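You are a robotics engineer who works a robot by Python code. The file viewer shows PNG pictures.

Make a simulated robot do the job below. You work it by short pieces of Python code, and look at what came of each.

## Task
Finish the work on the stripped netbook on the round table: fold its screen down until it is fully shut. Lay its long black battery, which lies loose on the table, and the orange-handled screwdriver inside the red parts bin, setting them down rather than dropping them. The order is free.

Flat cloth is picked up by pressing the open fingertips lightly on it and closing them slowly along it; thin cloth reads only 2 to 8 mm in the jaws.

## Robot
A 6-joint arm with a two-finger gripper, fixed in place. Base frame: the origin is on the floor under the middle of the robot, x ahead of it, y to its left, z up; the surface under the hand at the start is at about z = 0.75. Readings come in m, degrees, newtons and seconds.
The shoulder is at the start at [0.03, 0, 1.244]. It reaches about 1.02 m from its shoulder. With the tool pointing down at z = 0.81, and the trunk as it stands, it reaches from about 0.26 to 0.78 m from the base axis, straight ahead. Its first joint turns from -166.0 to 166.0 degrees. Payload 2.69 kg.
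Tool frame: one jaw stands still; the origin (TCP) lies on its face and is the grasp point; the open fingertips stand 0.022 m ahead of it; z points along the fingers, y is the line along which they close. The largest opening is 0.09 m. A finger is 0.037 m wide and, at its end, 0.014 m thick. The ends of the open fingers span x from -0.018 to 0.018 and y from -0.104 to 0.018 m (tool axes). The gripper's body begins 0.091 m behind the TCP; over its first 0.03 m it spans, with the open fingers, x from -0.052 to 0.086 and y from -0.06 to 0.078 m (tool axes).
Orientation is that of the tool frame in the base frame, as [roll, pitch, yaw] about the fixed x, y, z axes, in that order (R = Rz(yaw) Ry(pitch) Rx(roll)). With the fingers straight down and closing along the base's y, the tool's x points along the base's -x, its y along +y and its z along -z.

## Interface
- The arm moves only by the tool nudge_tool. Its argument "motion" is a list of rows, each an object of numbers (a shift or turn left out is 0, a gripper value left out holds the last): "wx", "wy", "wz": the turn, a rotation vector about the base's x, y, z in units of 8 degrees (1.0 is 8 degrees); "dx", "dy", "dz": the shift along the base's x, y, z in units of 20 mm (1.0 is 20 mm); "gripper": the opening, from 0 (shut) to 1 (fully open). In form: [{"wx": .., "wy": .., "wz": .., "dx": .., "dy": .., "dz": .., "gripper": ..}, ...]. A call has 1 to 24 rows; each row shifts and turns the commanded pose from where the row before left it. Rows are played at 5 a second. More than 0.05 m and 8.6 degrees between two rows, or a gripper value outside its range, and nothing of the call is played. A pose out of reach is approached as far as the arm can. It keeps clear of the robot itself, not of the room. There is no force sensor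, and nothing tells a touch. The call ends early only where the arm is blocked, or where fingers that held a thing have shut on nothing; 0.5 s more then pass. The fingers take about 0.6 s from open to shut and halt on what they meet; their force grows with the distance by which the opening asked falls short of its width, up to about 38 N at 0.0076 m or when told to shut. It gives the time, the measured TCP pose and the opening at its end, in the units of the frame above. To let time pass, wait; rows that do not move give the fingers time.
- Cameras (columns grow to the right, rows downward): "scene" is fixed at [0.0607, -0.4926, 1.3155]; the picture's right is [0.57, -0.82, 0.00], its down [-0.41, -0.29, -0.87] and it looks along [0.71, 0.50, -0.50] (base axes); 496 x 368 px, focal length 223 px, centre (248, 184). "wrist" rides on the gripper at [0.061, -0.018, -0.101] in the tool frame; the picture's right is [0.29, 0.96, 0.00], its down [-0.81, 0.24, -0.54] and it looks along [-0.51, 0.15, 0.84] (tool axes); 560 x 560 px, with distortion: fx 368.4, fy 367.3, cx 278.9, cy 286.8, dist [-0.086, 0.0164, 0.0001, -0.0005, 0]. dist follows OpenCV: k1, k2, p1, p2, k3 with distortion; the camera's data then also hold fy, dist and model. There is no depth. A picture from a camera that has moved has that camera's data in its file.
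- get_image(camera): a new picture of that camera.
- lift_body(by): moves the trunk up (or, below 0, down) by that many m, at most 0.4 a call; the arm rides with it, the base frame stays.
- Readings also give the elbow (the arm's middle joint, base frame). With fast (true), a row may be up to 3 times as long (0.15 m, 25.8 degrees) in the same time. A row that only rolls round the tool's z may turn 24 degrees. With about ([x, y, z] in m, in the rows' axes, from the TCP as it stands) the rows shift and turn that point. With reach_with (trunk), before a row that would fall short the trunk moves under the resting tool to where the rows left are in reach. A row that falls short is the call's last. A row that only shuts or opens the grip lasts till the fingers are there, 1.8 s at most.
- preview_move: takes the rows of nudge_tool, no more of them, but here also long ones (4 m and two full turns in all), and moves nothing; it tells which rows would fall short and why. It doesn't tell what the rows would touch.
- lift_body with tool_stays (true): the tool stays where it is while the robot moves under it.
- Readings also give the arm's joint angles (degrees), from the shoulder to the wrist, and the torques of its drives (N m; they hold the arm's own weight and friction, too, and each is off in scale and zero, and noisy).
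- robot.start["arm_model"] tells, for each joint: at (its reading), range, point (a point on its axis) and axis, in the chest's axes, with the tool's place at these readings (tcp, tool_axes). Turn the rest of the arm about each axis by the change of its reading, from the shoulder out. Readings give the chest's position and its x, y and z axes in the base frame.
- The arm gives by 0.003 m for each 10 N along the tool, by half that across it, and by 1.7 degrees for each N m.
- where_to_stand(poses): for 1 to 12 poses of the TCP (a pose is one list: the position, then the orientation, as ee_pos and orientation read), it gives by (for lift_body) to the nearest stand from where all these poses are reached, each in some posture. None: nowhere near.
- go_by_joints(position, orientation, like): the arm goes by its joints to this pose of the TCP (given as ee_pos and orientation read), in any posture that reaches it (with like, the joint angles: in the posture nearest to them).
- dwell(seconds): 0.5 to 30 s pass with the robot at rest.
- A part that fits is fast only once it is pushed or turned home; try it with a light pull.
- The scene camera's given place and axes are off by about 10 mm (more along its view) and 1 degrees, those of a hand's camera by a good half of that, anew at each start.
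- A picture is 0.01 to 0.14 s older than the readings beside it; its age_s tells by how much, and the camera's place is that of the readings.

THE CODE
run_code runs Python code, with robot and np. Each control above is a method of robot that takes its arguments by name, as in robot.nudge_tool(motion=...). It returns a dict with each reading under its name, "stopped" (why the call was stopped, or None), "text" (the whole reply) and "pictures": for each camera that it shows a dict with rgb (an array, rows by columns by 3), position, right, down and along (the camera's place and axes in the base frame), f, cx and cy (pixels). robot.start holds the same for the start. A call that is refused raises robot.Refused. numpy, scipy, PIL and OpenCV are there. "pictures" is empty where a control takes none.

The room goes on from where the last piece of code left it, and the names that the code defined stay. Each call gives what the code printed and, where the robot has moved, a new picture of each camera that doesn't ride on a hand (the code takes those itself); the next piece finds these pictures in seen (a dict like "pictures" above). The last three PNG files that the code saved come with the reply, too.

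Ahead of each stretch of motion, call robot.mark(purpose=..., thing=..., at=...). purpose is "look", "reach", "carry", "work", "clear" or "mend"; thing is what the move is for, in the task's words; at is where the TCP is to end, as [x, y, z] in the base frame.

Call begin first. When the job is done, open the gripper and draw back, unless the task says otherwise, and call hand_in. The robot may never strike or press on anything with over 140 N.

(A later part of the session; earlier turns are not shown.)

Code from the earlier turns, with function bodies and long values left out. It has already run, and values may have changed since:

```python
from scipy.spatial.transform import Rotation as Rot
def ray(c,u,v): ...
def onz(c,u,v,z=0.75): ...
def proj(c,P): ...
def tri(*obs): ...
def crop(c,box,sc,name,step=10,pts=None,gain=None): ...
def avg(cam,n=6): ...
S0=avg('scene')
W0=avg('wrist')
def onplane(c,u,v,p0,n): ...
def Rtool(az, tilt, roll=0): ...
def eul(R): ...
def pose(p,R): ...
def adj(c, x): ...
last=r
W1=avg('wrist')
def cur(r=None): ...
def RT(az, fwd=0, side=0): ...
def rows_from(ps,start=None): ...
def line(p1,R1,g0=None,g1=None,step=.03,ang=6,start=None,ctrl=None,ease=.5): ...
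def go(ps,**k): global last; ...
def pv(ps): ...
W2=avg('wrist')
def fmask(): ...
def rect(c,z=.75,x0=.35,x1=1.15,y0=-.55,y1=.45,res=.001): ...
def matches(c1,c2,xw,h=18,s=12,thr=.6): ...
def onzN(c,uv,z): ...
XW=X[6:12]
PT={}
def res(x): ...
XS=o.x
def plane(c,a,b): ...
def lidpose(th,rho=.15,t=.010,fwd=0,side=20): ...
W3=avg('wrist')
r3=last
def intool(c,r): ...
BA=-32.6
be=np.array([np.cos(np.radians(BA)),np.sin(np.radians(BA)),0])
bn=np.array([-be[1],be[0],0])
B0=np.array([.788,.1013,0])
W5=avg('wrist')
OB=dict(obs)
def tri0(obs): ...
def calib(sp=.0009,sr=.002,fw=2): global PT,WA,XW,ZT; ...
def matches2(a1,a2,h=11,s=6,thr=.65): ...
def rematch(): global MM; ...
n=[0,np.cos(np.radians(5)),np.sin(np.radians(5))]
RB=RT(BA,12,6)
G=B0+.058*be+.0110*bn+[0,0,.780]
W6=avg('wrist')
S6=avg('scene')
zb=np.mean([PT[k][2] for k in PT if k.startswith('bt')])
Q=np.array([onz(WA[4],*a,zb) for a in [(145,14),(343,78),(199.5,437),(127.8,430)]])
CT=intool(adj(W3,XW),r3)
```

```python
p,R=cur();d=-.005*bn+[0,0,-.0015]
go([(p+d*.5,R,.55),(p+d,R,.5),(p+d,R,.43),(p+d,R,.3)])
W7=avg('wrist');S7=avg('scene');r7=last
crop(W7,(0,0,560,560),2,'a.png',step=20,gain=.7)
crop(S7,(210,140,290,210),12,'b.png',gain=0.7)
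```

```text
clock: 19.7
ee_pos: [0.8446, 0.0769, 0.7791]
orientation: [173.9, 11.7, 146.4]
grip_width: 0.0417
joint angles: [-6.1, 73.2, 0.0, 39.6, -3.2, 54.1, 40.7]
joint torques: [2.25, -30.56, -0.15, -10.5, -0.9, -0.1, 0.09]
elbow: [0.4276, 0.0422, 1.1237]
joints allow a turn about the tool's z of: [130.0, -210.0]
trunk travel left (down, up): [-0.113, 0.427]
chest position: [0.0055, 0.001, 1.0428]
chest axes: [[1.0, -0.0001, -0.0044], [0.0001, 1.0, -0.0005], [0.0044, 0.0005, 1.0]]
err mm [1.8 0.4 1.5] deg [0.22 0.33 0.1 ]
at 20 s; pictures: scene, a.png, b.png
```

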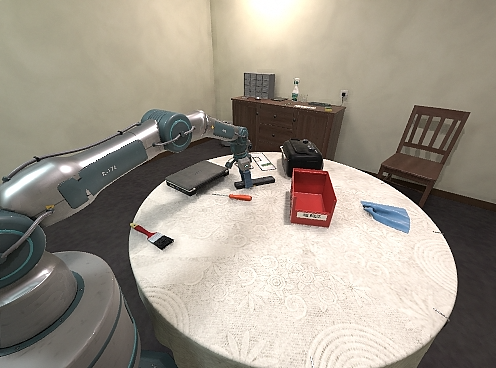

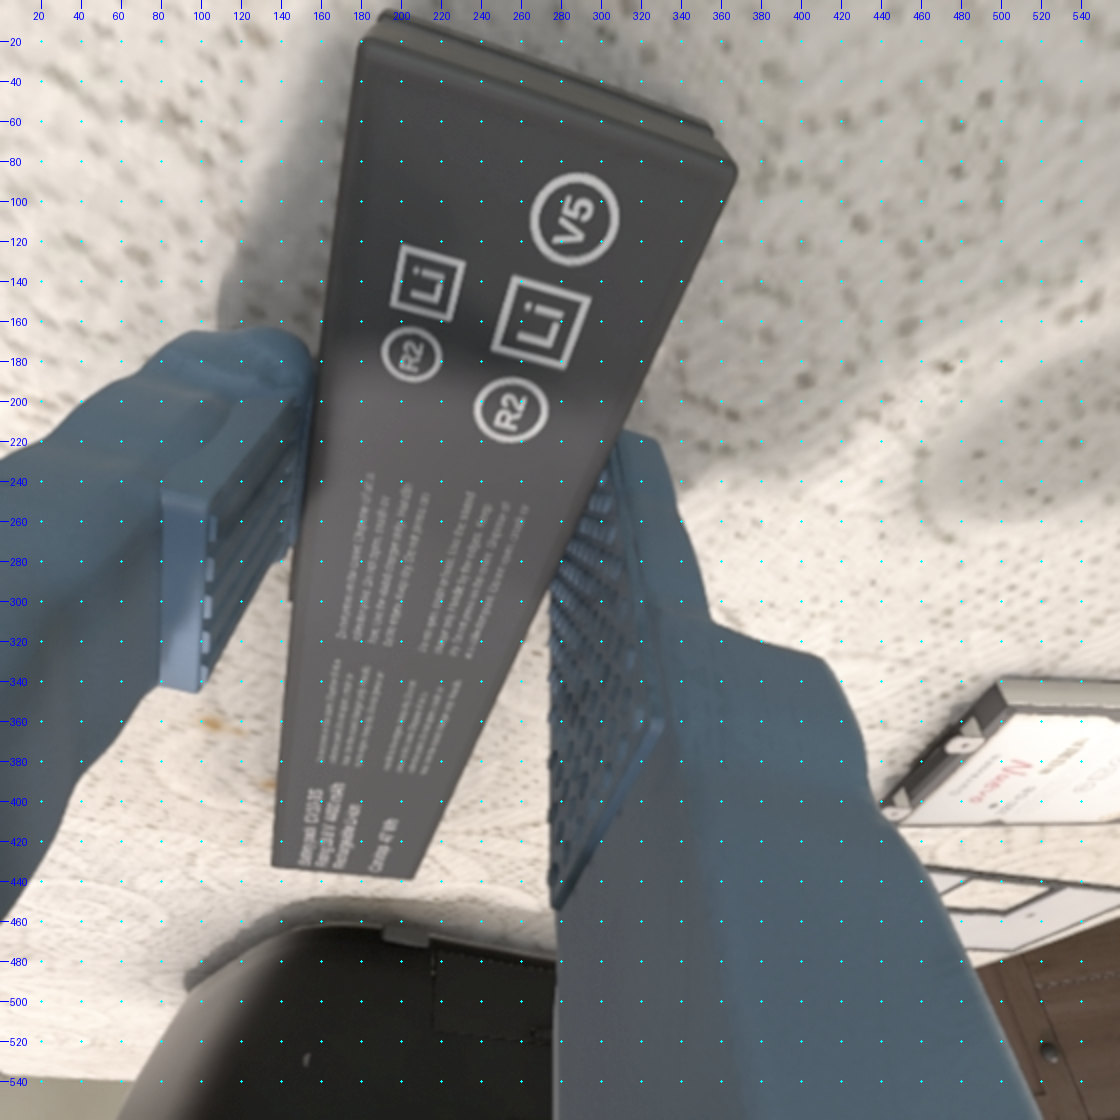

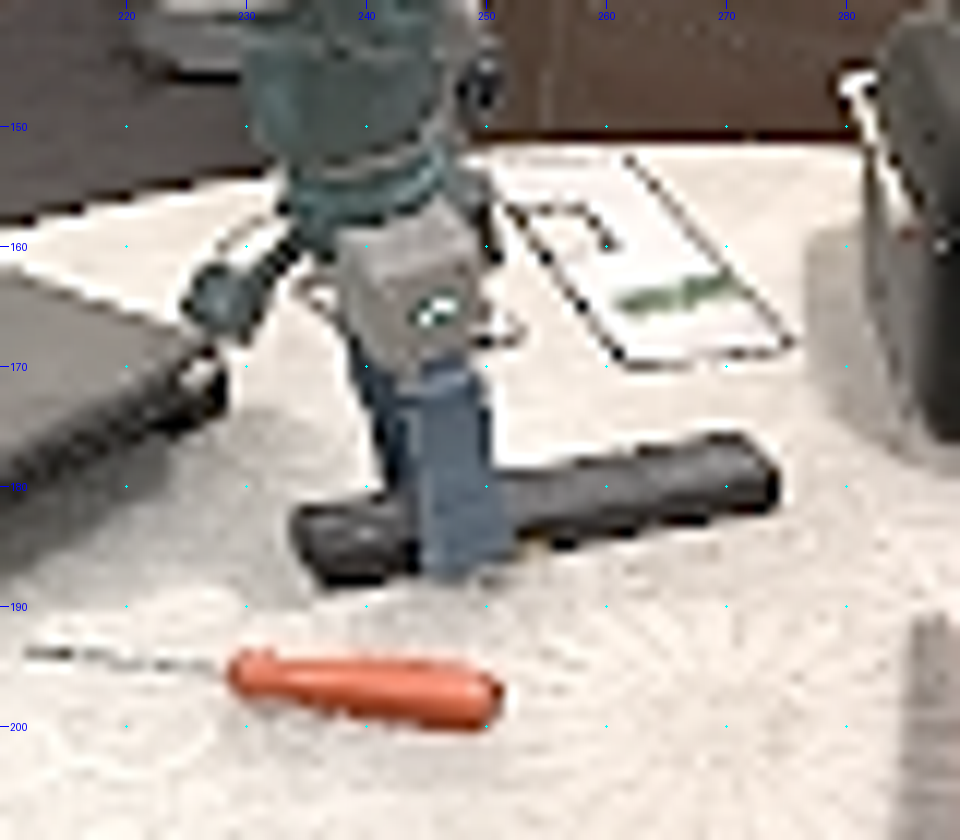

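```python
robot.mark(purpose='carry',thing='long black battery',at=[.78,-.24,.783])
p,R=cur()
go(line(p+[-.004,0,.025],R,step=.006,ease=.8))
W8=avg('wrist');S8=avg('scene');r8=last
crop(W8,(0,0,560,560),2,'a.png',step=20,gain=.7)
crop(S8,(210,140,290,210),12,'b.png',gain=0.7)
```

```text
clock: 21.1
ee_pos: [0.8393, 0.0759, 0.8048]
orientation: [173.9, 11.6, 146.4]
grip_width: 0.0417
joint angles: [-6.2, 69.5, 0.0, 43.2, -3.3, 54.2, 40.8]
joint torques: [1.08, -33.19, 0.23, -12.63, -0.68, -0.19, 0.02]
elbow: [0.4216, 0.0405, 1.1483]
joints allow a turn about the tool's z of: [130.0, -210.0]
trunk travel left (down, up): [-0.113, 0.427]
chest position: [0.0059, 0.001, 1.0428]
chest axes: [[1.0, 0.0, -0.0047], [0.0, 1.0, -0.0004], [0.0047, 0.0004, 1.0]]
err mm [-1.3 -1.   0.7] deg [ 0.06  0.08 -0.  ]
at 21 s; pictures: scene, a.png, b.png
```

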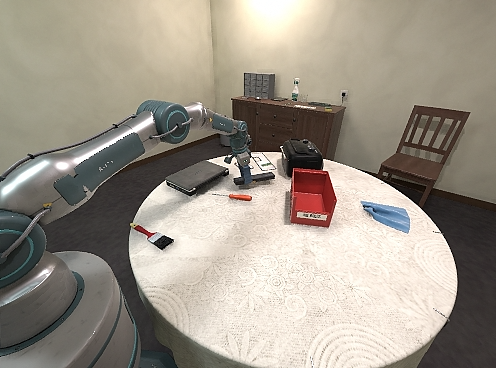

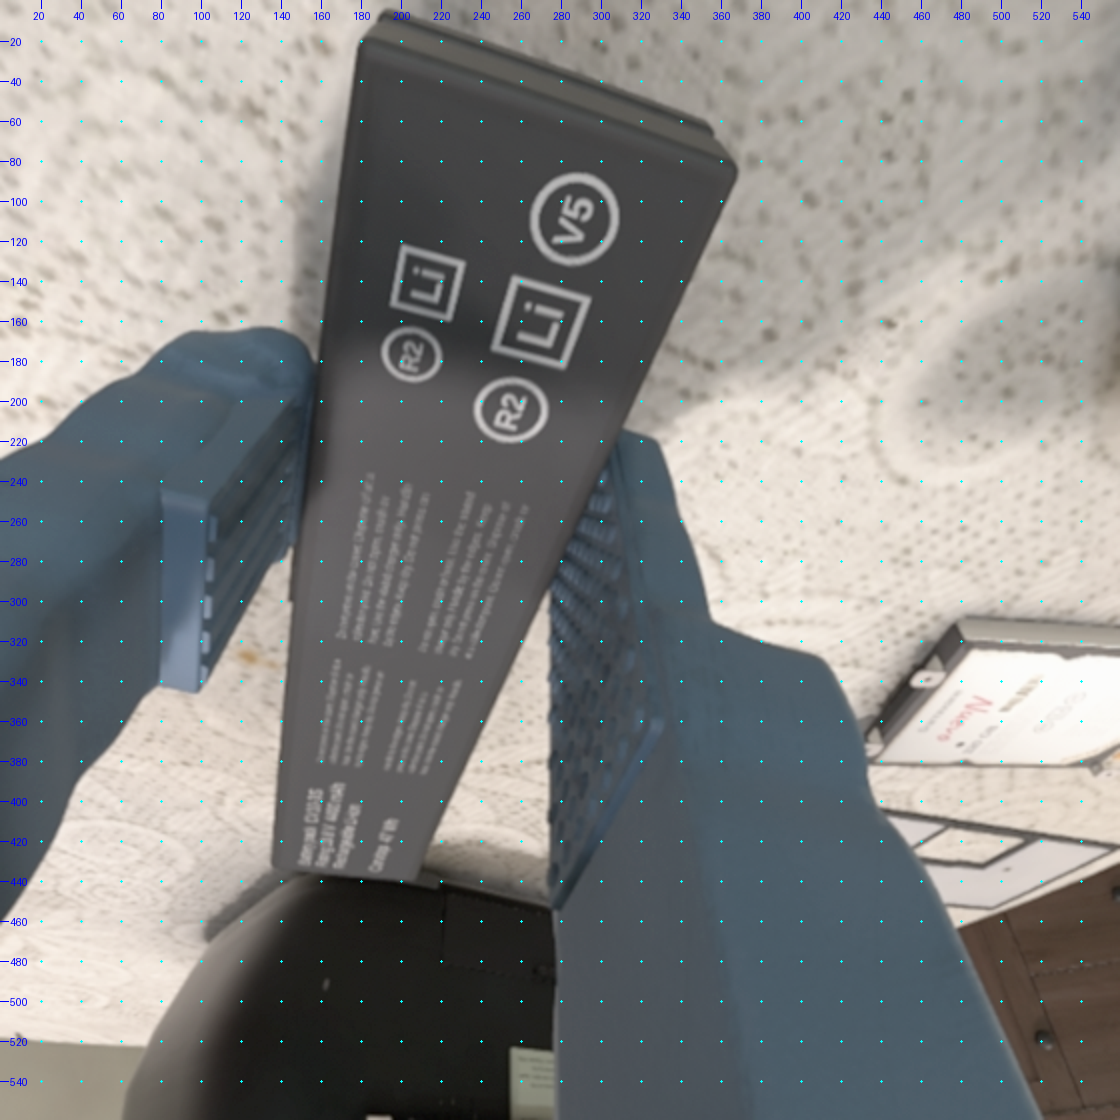

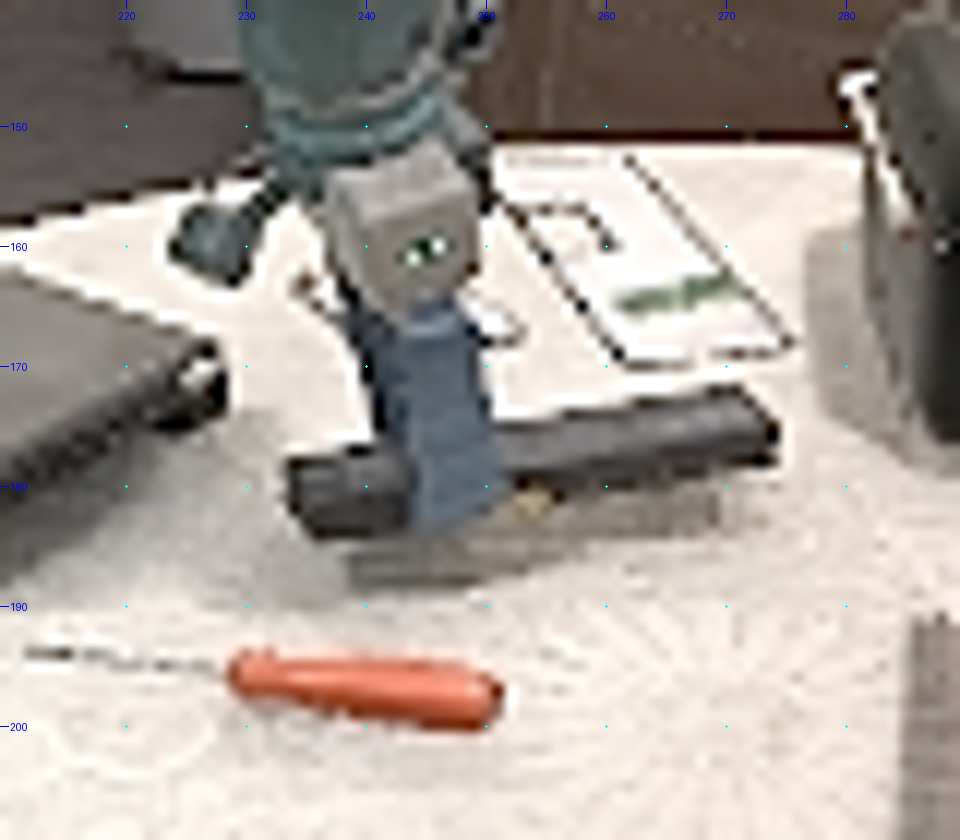

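```python
a7=adj(W7,XW);p7,R7=cur(r7)
Q=np.array([onz(a7,*a,.771) for a in [(179,18),(369.5,85),(205.5,439.3),(134.7,432.5)]]);print(Q.round(4))
e=(Q[2]+Q[3]-Q[0]-Q[1]);BA7=np.degrees(np.arctan2(e[1],e[0]));print(BA7,np.linalg.norm(e)/2)
BT=(np.r_[Q,Q-[0,0,.0195]]-p7)@R7
nr=onz(WA[0],75,271,.876)
C4=np.array([PT['bin top near L'],nr,PT['bin top far R'],PT['bin top far L']]);print(C4.round(4))
BC=C4.mean(0)*[1,1,0];e=C4[2]+C4[3]-C4[0]-C4[1];NA=np.degrees(np.arctan2(e[1],e[0]));RN=Rot.from_euler('z',NA,degrees=True).as_matrix();print(BC,NA)
tob=lambda P:((np.array(P)-BC)@RN).round(4)
frb=lambda q:BC+RN@np.array(q,float)
print(tob(C4))
for k in ('bin bot near L','bin bot near R','floor far R','label bl','label tr'): print(k,tob(PT[k]))
for k,a,b in [('lipR',(145.5,392),(96,528.5)),('lipL',(231,383.5),(212,524)),('flangeL',(184.5,255),(125,390.5)),('frontR',(102,249.5),(12.5,356.5)),('frontL',(193,236),(147,338.5))]:
    P,e=tri((WA[0],*a),(WA[1],*b));print(k,tob(P),e)
print('radio foot',[onz(WA[4],*a,.76).round(3) for a in [(100,500),(150,461),(276,480)]],[onz(WA[1],*a,.76).round(3) for a in [(227,492),(255,490)]])
RP=Rot.from_euler('z',NA-BA7,degrees=True).as_matrix()@R7
print('bat rel',((BT@RP.T)@RN).round(4))
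hov=frb([-.07,.04,.928])
ps=line(hov,RP,step=.022,ang=4,ctrl=[[.80,.07,.93],[.74,-.12,.95]],ease=.7)
for q in ps: print(q[0].round(3),(q[0]+q[1]@BT[7]).round(3),tob(q[0]+q[1]@BT[7]),np.linalg.norm(q[0]-.238*q[1][:,2]-[.031,0,1.044]).round(3))
pv(ps+[(frb([-.042,.044,.783]),RP)])
```

```text
[[ 0.7733  0.073   0.771 ]
 [ 0.796   0.1077  0.771 ]
 [ 0.9663 -0.0034  0.771 ]
 [ 0.944  -0.0376  0.771 ]]
-33.033663992268956 0.20338523217335927
[[ 0.703  -0.2405  0.8748]
 [ 0.7673 -0.3734  0.876 ]
 [ 0.9745 -0.272   0.8764]
 [ 0.91   -0.139   0.8771]]
[ 0.83868597 -0.25620891  0.        ] 26.08261389010732
[[-0.115   0.0738  0.8748]
 [-0.1156 -0.0738  0.876 ]
 [ 0.1151 -0.0739  0.8764]
 [ 0.1155  0.0739  0.8771]]
bin bot near L [-0.1136  0.0696  0.7536]
bin bot near R [-0.1168 -0.0631  0.7578]
floor far R [ 0.1062 -0.0656  0.759 ]
label bl [-0.1201  0.0529  0.7912]
label tr [-0.119  -0.0529  0.8134]
lipR [ 0.1095 -0.0701  0.8657] [0.0004, 0.0004]
lipL [0.1076 0.0647 0.8673] [0.0007, 0.0007]
flangeL [-0.1153  0.0609  0.8744] [0.0004, 0.0004]
frontR [-0.1151 -0.0617  0.8233] [0.0002, 0.0002]
frontL [-0.1115  0.0583  0.8149] [0.0005, 0.0005]
radio foot [array([ 1.117, -0.184,  0.76 ]), array([ 1.024, -0.072,  0.76 ]), array([1.109, 0.005, 0.76 ])] [array([ 1.043, -0.115,  0.76 ]), array([ 1.025, -0.076,  0.76 ])]
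bat rel [[-0.0577 -0.0421 -0.0081]
 [-0.0575 -0.0006 -0.0081]
 [ 0.1458 -0.001  -0.0081]
 [ 0.1457 -0.0418 -0.0081]
 [-0.0577 -0.0421 -0.0276]
 [-0.0575 -0.0006 -0.0276]
 [ 0.1458 -0.001  -0.0276]
 [ 0.1457 -0.0418 -0.0276]]
[0.837 0.075 0.813] [ 0.938 -0.037  0.785] [0.186  0.153  0.7851] 0.756
[0.833 0.073 0.825] [ 0.938 -0.036  0.797] [0.1861 0.1545 0.7971] 0.752
[0.827 0.069 0.84 ] [ 0.937 -0.036  0.812] [0.1851 0.155  0.8119] 0.746
[0.82  0.061 0.856] [ 0.935 -0.038  0.828] [0.1822 0.1537 0.8283] 0.738
[0.811 0.048 0.873] [ 0.932 -0.044  0.845] [0.1772 0.1497 0.8449] 0.731
[0.803 0.031 0.888] [ 0.929 -0.053  0.86 ] [0.1702 0.1429 0.8604] 0.723
[0.794 0.01  0.902] [ 0.925 -0.065  0.874] [0.1618 0.1335 0.8738] 0.716
[ 0.785 -0.014  0.913] [ 0.922 -0.079  0.885] [0.1523 0.1222 0.8849] 0.711
[ 0.778 -0.039  0.921] [ 0.918 -0.095  0.894] [0.1424 0.1095 0.8935] 0.707
[ 0.771 -0.066  0.928] [ 0.915 -0.112  0.9  ] [0.1324 0.096  0.8999] 0.706
[ 0.765 -0.094  0.932] [ 0.913 -0.129  0.904] [0.1225 0.0822 0.9043] 0.708
[ 0.761 -0.121  0.935] [ 0.91  -0.145  0.907] [0.1132 0.0683 0.9069] 0.712
[ 0.758 -0.147  0.936] [ 0.908 -0.161  0.908] [0.1045 0.0548 0.908 ] 0.718
[ 0.756 -0.172  0.936] [ 0.907 -0.176  0.908] [0.0967 0.0419 0.9079] 0.725
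[ 0.755 -0.194  0.935] [ 0.906 -0.19   0.907] [0.09   0.0299 0.9069] 0.734
[ 0.755 -0.214  0.933] [ 0.906 -0.202  0.905] [0.0846 0.0192 0.9053] 0.743
[ 0.756 -0.23   0.931] [ 0.906 -0.212  0.903] [0.0804 0.0102 0.9035] 0.751
[ 0.757 -0.243  0.929] [ 0.907 -0.219  0.902] [0.0775 0.003  0.9017] 0.758
[ 0.758 -0.251  0.928] [ 0.907 -0.225  0.9  ] [ 0.0757 -0.0018  0.9004] 0.763
every row is in reach
at 21 s; pictures: scene
```

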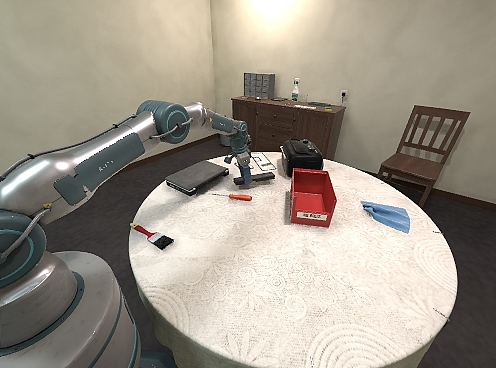

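```python
robot.mark(purpose='carry',thing='long black battery',at=[float(v) for v in frb([-.045,.044,.783])])
go(ps)
W9=avg('wrist');S9=avg('scene');r9=last
binpts=np.array([frb([a,b,z]) for a in(-.1153,.1153) for b in(-.0738,.0738) for z in(.876,)]+[frb([a,b,.757]) for a in(-.109,.109) for b in(-.067,.067)])
crop(adj(W9,XW),(0,0,560,560),2,'a.png',step=20,gain=.7,pts=binpts)
crop(S9,(265,125,355,235),10,'b.png',gain=0.7)
```

```text
clock: 26.0
ee_pos: [0.7602, -0.2504, 0.9266]
orientation: [174.0, 11.8, -154.6]
grip_width: 0.0417
joint angles: [22.9, 62.0, 0.0, 39.6, 13.3, 75.2, -52.0]
joint torques: [1.87, -32.84, 0.07, -12.65, 0.11, 0.17, 0.02]
elbow: [0.3772, -0.1477, 1.1975]
joints allow a turn about the tool's z of: [220.0, -120.0]
trunk travel left (down, up): [-0.113, 0.427]
chest position: [0.0042, -0.0022, 1.0438]
chest axes: [[1.0, 0.0, -0.0044], [0.0, 1.0, 0.0015], [0.0044, -0.0015, 1.0]]
err mm [ 2.   0.7 -1.4] deg [-0.05 -0.13 -0.14]
at 26 s; pictures: scene, a.png, b.png
```

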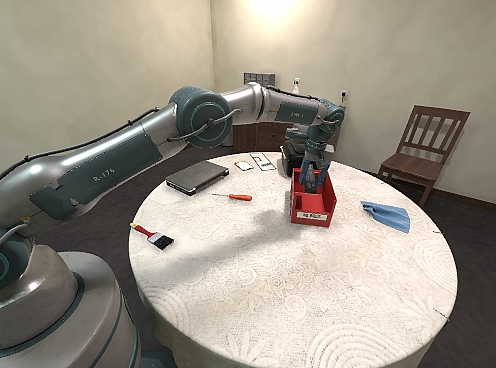

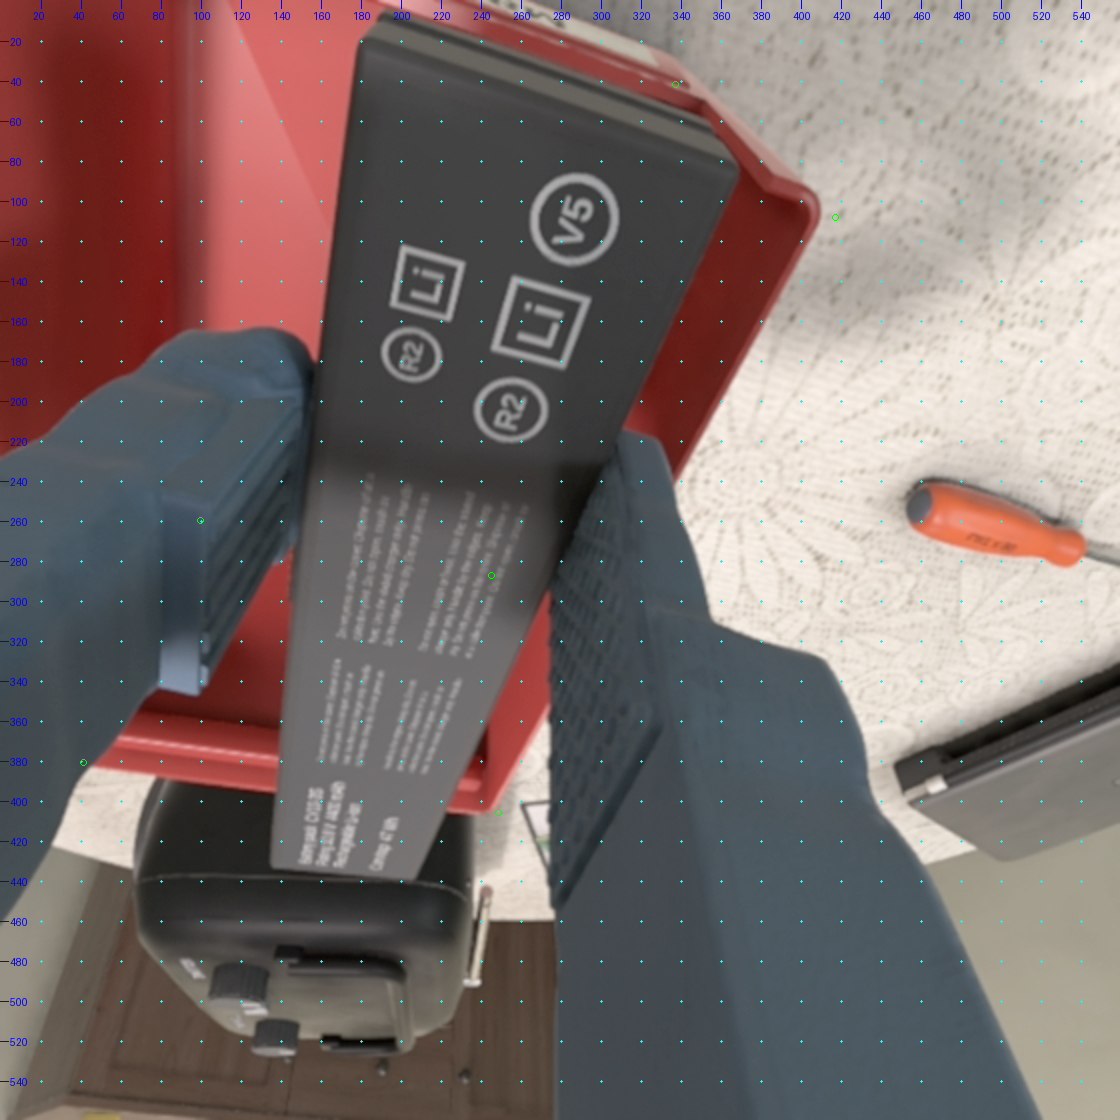

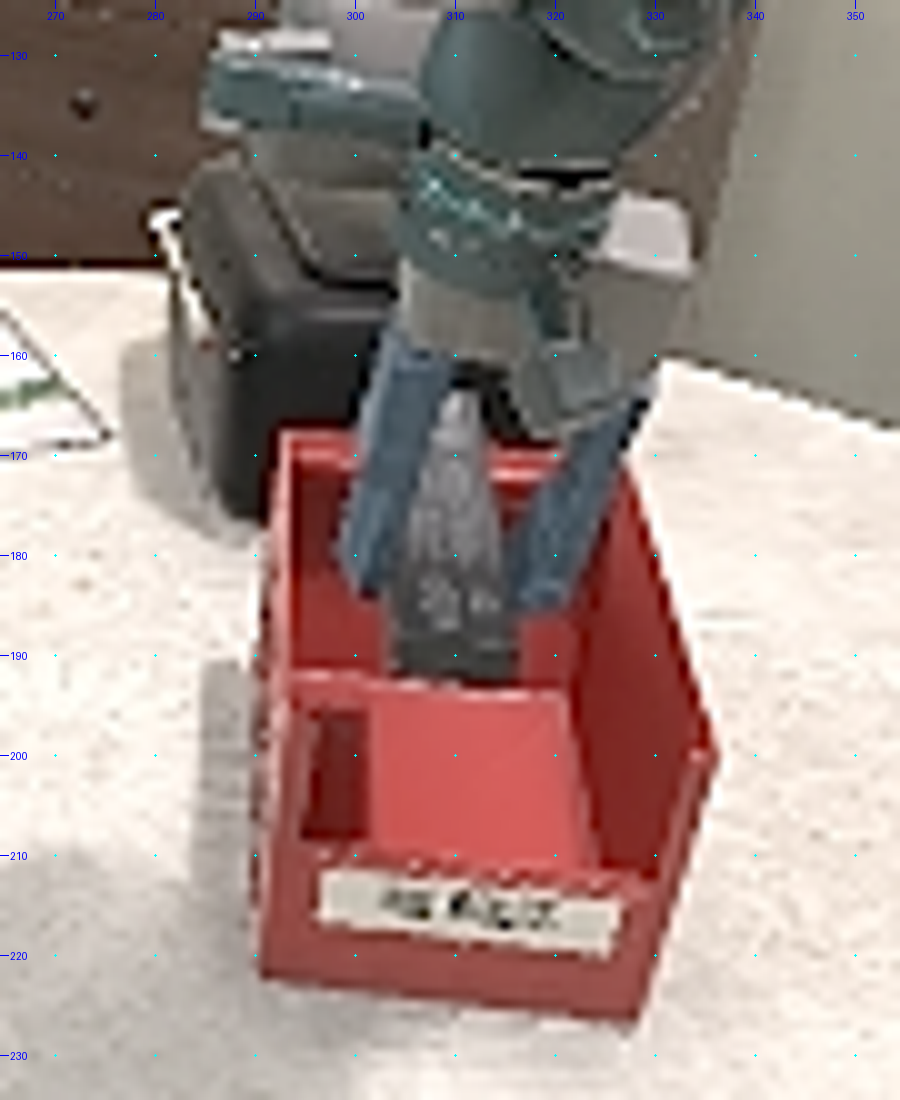

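```python
a9=adj(W9,XW)
print('tcp',tob(cur()[0]));print(tob(BT@cur()[1].T+cur()[0]))
for k,a,z in [('L outer',(408,114),.876),('L outer',(338.5,240),.876),('L inner',(402,113),.876),('L inner',(336,234),.876),('farL',(244,406),.876),('far',(100,388),.876),('flange',(386,87),.876),('flange in',(382,95),.876),('floorR',(102,20),.757),('floorR',(102,160),.757),('floorR2',(88,20),.76),('floorR2',(89,160),.76),('lip',(100,366),.866),('lip low',(100,358),.86),('front top',(350,52),.82),('front top',(200,3),.82)]: print(k,tob(onz(a9,*a,z)))
for k,v in [('label bl',[(WA[0],190.5,223),(WA[1],146,314),(a9,325,23)]),('flange',[(WA[0],184.5,254),(WA[1],125,390),(a9,384,91)]),('farL',[(WA[0],237,391.5),(WA[1],222,536.5),(a9,244,406)])]:
    P,e=tri(*v);print(k,tob(P),e)
crop(a9,(180,0,420,130),5,'a.png',gain=.7)
Sa=adj(S0,XS)
print('scene: body left',tob(onplane(Sa,304,152,frb([-.095,0,0]),RN[:,0])),'finger left',tob(onplane(Sa,298,179,frb([-.09,0,0]),RN[:,0])),'bat left',tob(onplane(Sa,303,190,frb([-.126,0,0]),RN[:,0])),'bin left',tob(onplane(Sa,291.8,195.8,frb([-.113,0,0]),RN[:,0])))
```

```text
tcp [-0.0679  0.0397  0.9266]
[[-0.1257 -0.0023  0.9185]
 [-0.1255  0.0392  0.9184]
 [ 0.0779  0.0384  0.9188]
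 [ 0.0777 -0.0024  0.9188]
 [-0.1257 -0.0023  0.899 ]
 [-0.1254  0.0392  0.8989]
 [ 0.0779  0.0384  0.8993]
 [ 0.0777 -0.0025  0.8993]]
L outer [-0.1126  0.0717  0.876 ]
L outer [-0.0532  0.0716  0.876 ]
L inner [-0.1122  0.0695  0.876 ]
L inner [-0.056   0.0691  0.876 ]
farL [0.1165 0.0702 0.876 ]
far [ 0.1147 -0.0346  0.876 ]
flange [-0.1181  0.0598  0.876 ]
flange in [-0.1154  0.0597  0.876 ]
floorR [-0.081  -0.0649  0.757 ]
floorR [ 0.0084 -0.064   0.757 ]
floorR2 [-0.0797 -0.0715  0.76  ]
floorR2 [ 0.0089 -0.0721  0.76  ]
lip [ 0.1019 -0.0368  0.866 ]
lip low [ 0.1014 -0.0384  0.86  ]
front top [-0.1156  0.0592  0.82  ]
front top [-0.114  -0.0078  0.82  ]
label bl [-0.1186  0.0512  0.7876] [0.0007, 0.0007, 0.0009]
flange [-0.1161  0.0609  0.874 ] [0.0005, 0.0004, 0.0004]
farL [0.1206 0.072  0.874 ] [0.0011, 0.0011, 0.0008]
scene: body left [-0.095   0.0576  1.0353] finger left [-0.09    0.0637  0.9321] bat left [-0.126   0.0451  0.9106] bin left [-0.113   0.0787  0.8748]
at 26 s; pictures: a.png
```

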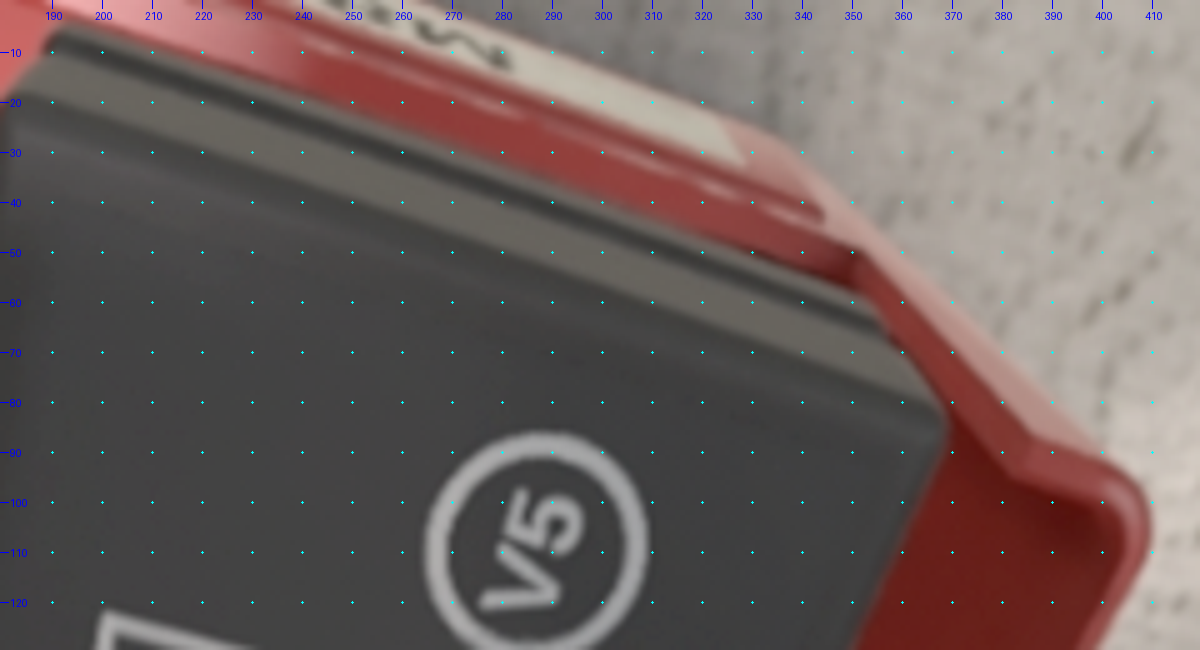

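```python
R=cur()[1]
go(line(frb([-.049,.0435,.856]),R,step=.011,ctrl=[frb([-.061,.042,.885])],ease=.7))
W10=avg('wrist');S10=avg('scene');r10=last;a10=adj(W10,XW)
print(tob(cur()[0]))
crop(a10,(0,0,560,560),2,'a.png',step=20,gain=.7)
crop(S10,(265,125,355,235),10,'b.png',gain=0.7)
```

```text
clock: 27.8
ee_pos: [0.7748, -0.2382, 0.8573]
orientation: [174.0, 11.8, -154.7]
grip_width: 0.0417
joint angles: [21.7, 67.4, 0.0, 39.3, 13.6, 70.0, -52.0]
joint torques: [0.24, -33.75, 0.35, -11.98, 0.07, 0.05, 0.01]
elbow: [0.3919, -0.1462, 1.1614]
joints allow a turn about the tool's z of: [220.0, -120.0]
trunk travel left (down, up): [-0.113, 0.427]
chest position: [0.0044, -0.0023, 1.0438]
chest axes: [[1.0, 0.0, -0.0046], [0.0, 1.0, 0.0016], [0.0046, -0.0016, 1.0]]
err mm [-0.8  0.5  1.3] deg [ 0.  -0.  -0.1]
[-0.0495  0.0443  0.8573]
at 28 s; pictures: scene, a.png, b.png
```

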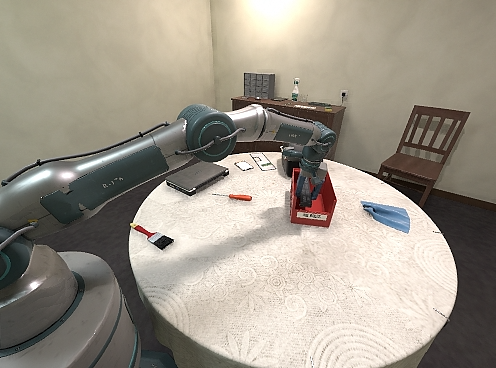

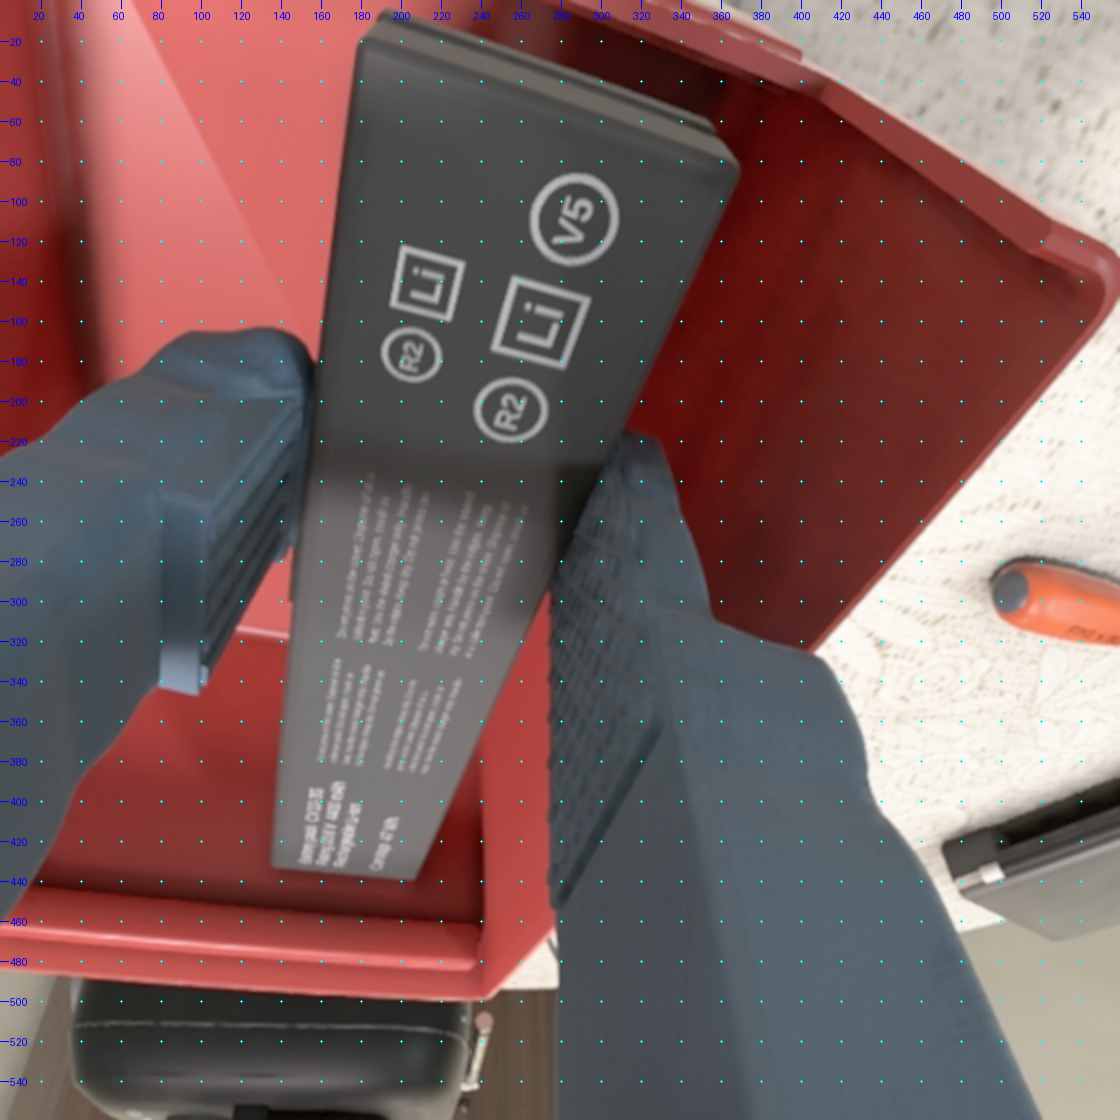

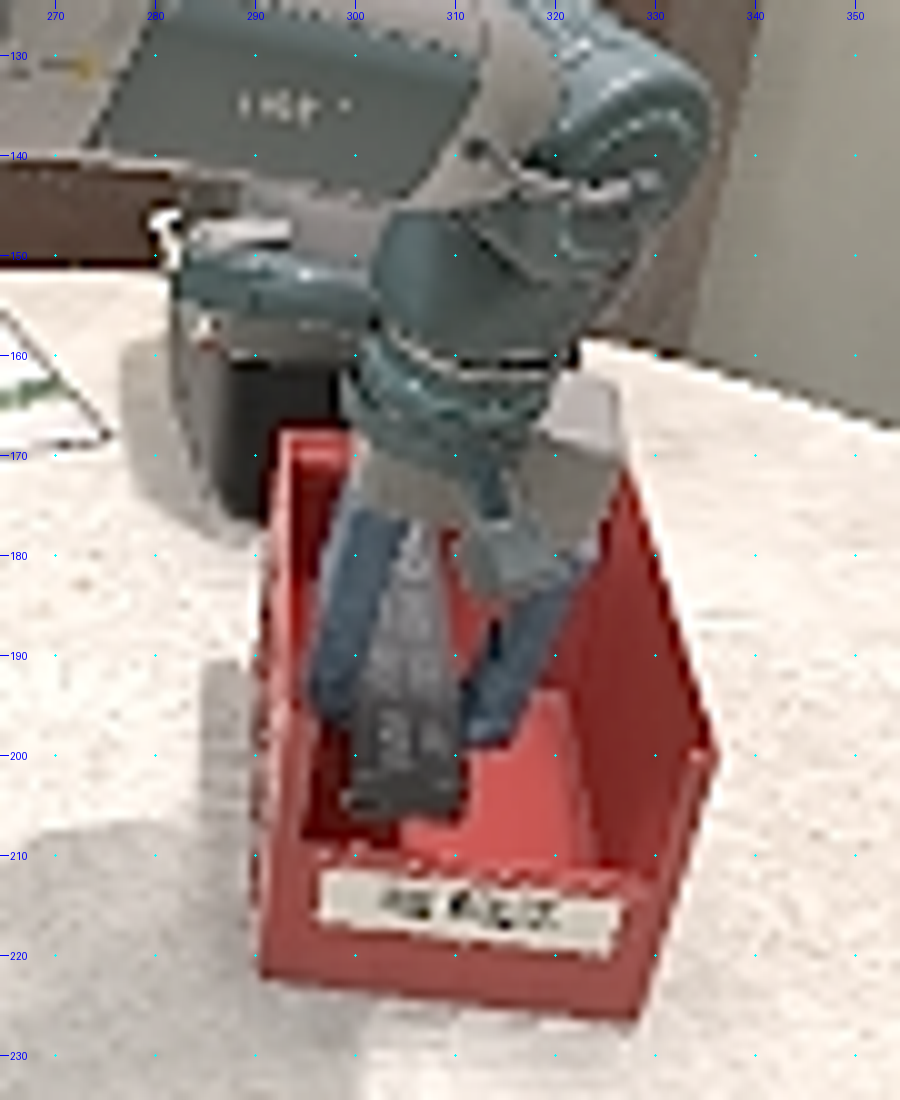

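```python
print(tob(BT@cur()[1].T+cur()[0])[4:])
for k,v in [('flange in',[(a9,382,95),(a10,517,128)]),('front corner',[(a9,352,49.5),(a10,415,39)]),('farL',[(a9,244,406),(a10,243,500)]),('lip',[(a9,238,391),(a10,236,482)])]:
    P,e=tri(*v);print(k,tob(P),e)
for k,a,z in [('L inner',(402,325),.874),('L inner',(545,158),.874),('front in',(408,50),.818),('front in',(290,3),.818),('floor back',(130,314),.755),('floorR',(50,30),.755),('floorR',(53,170),.755)]: print(k,tob(onz(a10,*a,z)))
ST9=intool(adj(S9,XS),r9);ST10=intool(adj(S10,XS),r10)
for x in(-.052,-.02,.01): print(onplane(ST9,292,143.5,[x,0,0],[1,0,0]),onplane(ST10,287,160.5,[x,0,0],[1,0,0]))
```

```text
[[-0.1073  0.0023  0.8297]
 [-0.107   0.0438  0.8296]
 [ 0.0964  0.0427  0.83  ]
 [ 0.0961  0.0018  0.83  ]]
flange in [-0.1162  0.0579  0.8809] [0.0003, 0.0003]
front corner [-0.1178  0.0572  0.8295] [0.0005, 0.0005]
farL [0.1134 0.0706 0.8773] [0.0011, 0.0011]
lip [0.1063 0.0642 0.8692] [0.0013, 0.0013]
L inner [-0.0602  0.0735  0.874 ]
L inner [-0.1121  0.0733  0.874 ]
front in [-0.1134  0.0619  0.818 ]
front in [-0.1133  0.0263  0.818 ]
floor back [ 0.1087 -0.0191  0.755 ]
floorR [-0.0705 -0.0592  0.755 ]
floorR [-0.0026 -0.0629  0.755 ]
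[-0.052       0.06831629 -0.10019948] [-0.052       0.07342571 -0.09524021]
[-0.02        0.0712543  -0.11887869] [-0.02        0.07617876 -0.11734536]
[ 0.01        0.0740087  -0.13639044] [ 0.01        0.07875974 -0.13806893]
at 28 s; pictures: none, as the robot has not moved
```

```python
R=cur()[1]
go(line(frb([-.0455,.0455,.7818]),R,step=.008,ctrl=[frb([-.045,.0455,.842])],ease=.9))
W11=avg('wrist');S11=avg('scene');r11=last;a11=adj(W11,XW)
print(tob(cur()[0]))
crop(a11,(0,0,560,560),2,'a.png',step=20,gain=.7)
crop(S11,(265,135,355,235),10,'b.png',gain=0.7)
```

```text
clock: 30.1
ee_pos: [0.7763, -0.2358, 0.7838]
orientation: [174.0, 11.9, -154.7]
grip_width: 0.0417
joint angles: [21.4, 73.2, 0.0, 38.8, 14.2, 64.6, -53.1]
joint torques: [1.17, -32.88, -0.2, -10.93, -0.01, 0.07, -0.08]
elbow: [0.4009, -0.1456, 1.1218]
joints allow a turn about the tool's z of: [220.0, -120.0]
trunk travel left (down, up): [-0.113, 0.427]
chest position: [0.0042, -0.0022, 1.0438]
chest axes: [[1.0, 0.0, -0.0044], [0.0, 1.0, 0.0015], [0.0044, -0.0015, 1.0]]
err mm [-1.5 -0.5  2. ] deg [ 0.04 -0.09  0.  ]
[-0.0471  0.0458  0.7838]
at 30 s; pictures: scene, a.png, b.png
```

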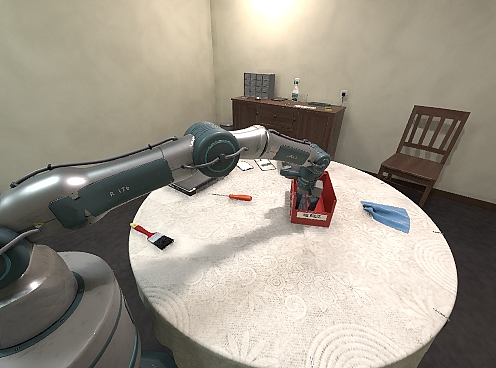

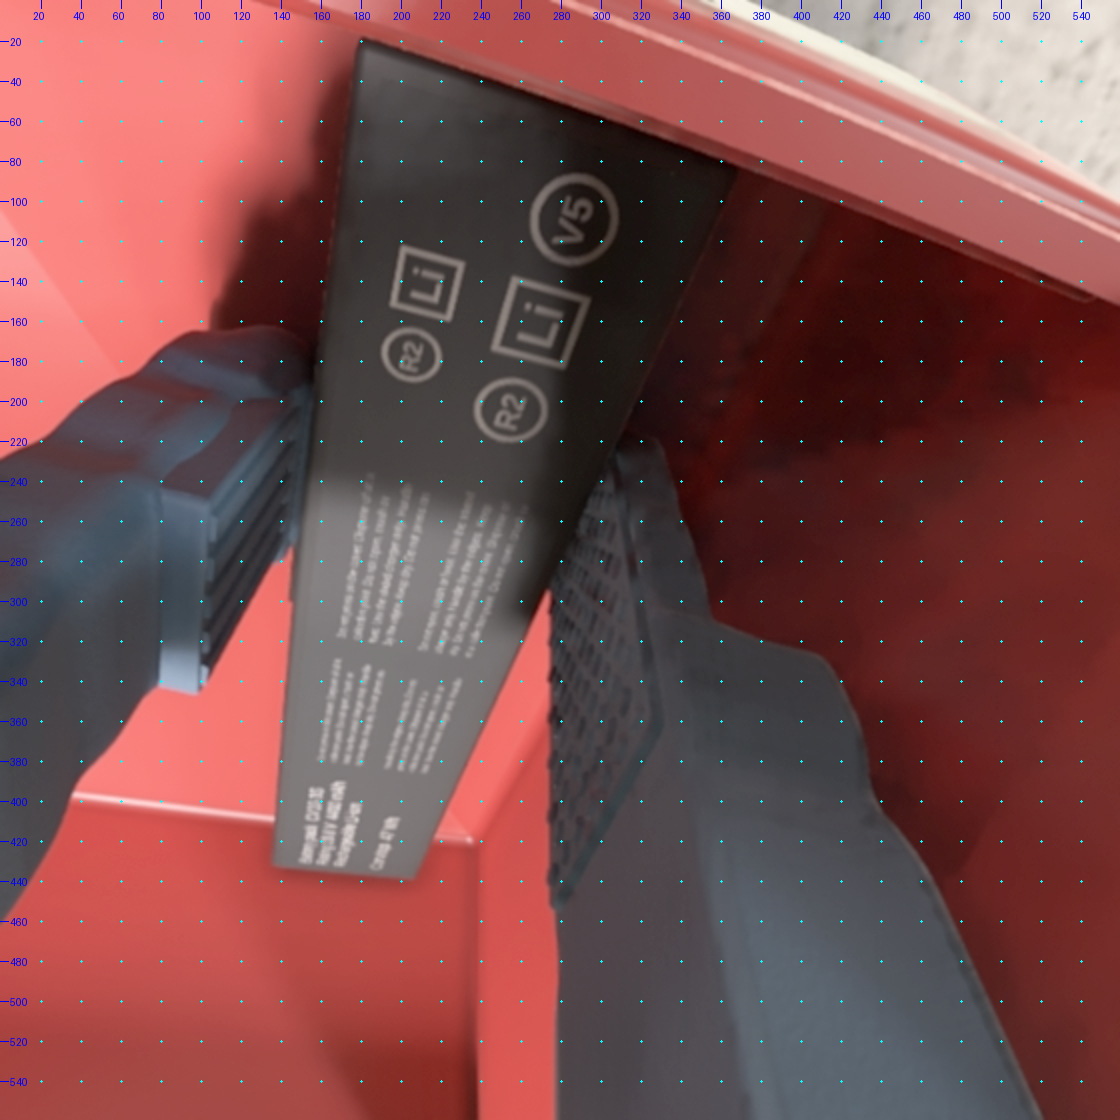

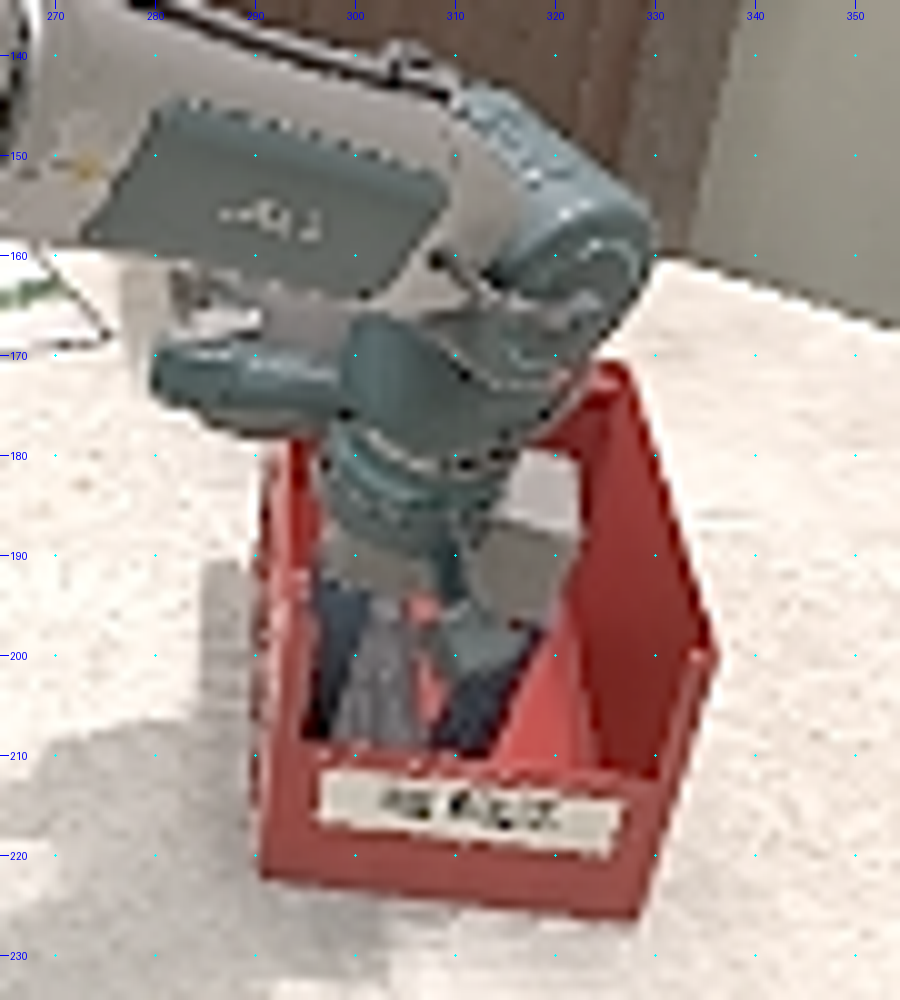

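```python
p,R=cur()
go([(p+RN@[.0008,0,-.002],R)])
if last['joint torques'][1]>-32.0:
    robot.mark(purpose='clear',thing='long black battery',at=[float(v) for v in frb([-.07,.04,.93])])
    p,R=cur()
    go([(p,R,.46),(p,R,.52),(p+RN@[0,.001,0],R,.56)])
W12=avg('wrist');S12=avg('scene');r12=last;a12=adj(W12,XW)
print(tob(cur()[0]))
crop(a12,(0,0,560,560),2,'a.png',step=20,gain=.7)
```

```text
clock: 30.4
ee_pos: [0.7772, -0.2359, 0.7838]
orientation: [173.9, 12.0, -154.7]
grip_width: 0.0417
joint angles: [21.4, 73.6, 0.0, 38.2, 14.3, 64.9, -53.2]
joint torques: [1.07, -30.15, 0.1, -10.4, -0.46, -0.14, 0.13]
elbow: [0.4017, -0.1434, 1.1234]
joints allow a turn about the tool's z of: [220.0, -120.0]
trunk travel left (down, up): [-0.113, 0.427]
chest position: [0.0038, -0.0021, 1.0439]
chest axes: [[1.0, 0.0, -0.004], [0.0, 1.0, 0.0014], [0.004, -0.0014, 1.0]]
err mm [ 0.2 -0.5  2. ] deg [ 0.13 -0.05  0.02]
clock: 31.5
ee_pos: [0.7784, -0.2341, 0.7798]
orientation: [173.7, 12.0, -154.7]
grip_width: 0.0509
joint angles: [21.3, 73.8, 0.0, 38.1, 14.3, 64.9, -53.1]
joint torques: [0.9, -31.87, 0.2, -10.8, -0.16, 0.35, 0.09]
elbow: [0.4044, -0.1442, 1.1224]
joints allow a turn about the tool's z of: [220.0, -120.0]
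trunk travel left (down, up): [-0.113, 0.427]
chest position: [0.0041, -0.0021, 1.0438]
chest axes: [[1.0, 0.0, -0.0043], [0.0, 1.0, 0.0015], [0.0043, -0.0015, 1.0]]
err mm [ 1.6  0.9 -4. ] deg [0.18 0.08 0.04]
[-0.0444  0.0464  0.7798]
at 32 s; pictures: scene, a.png
```

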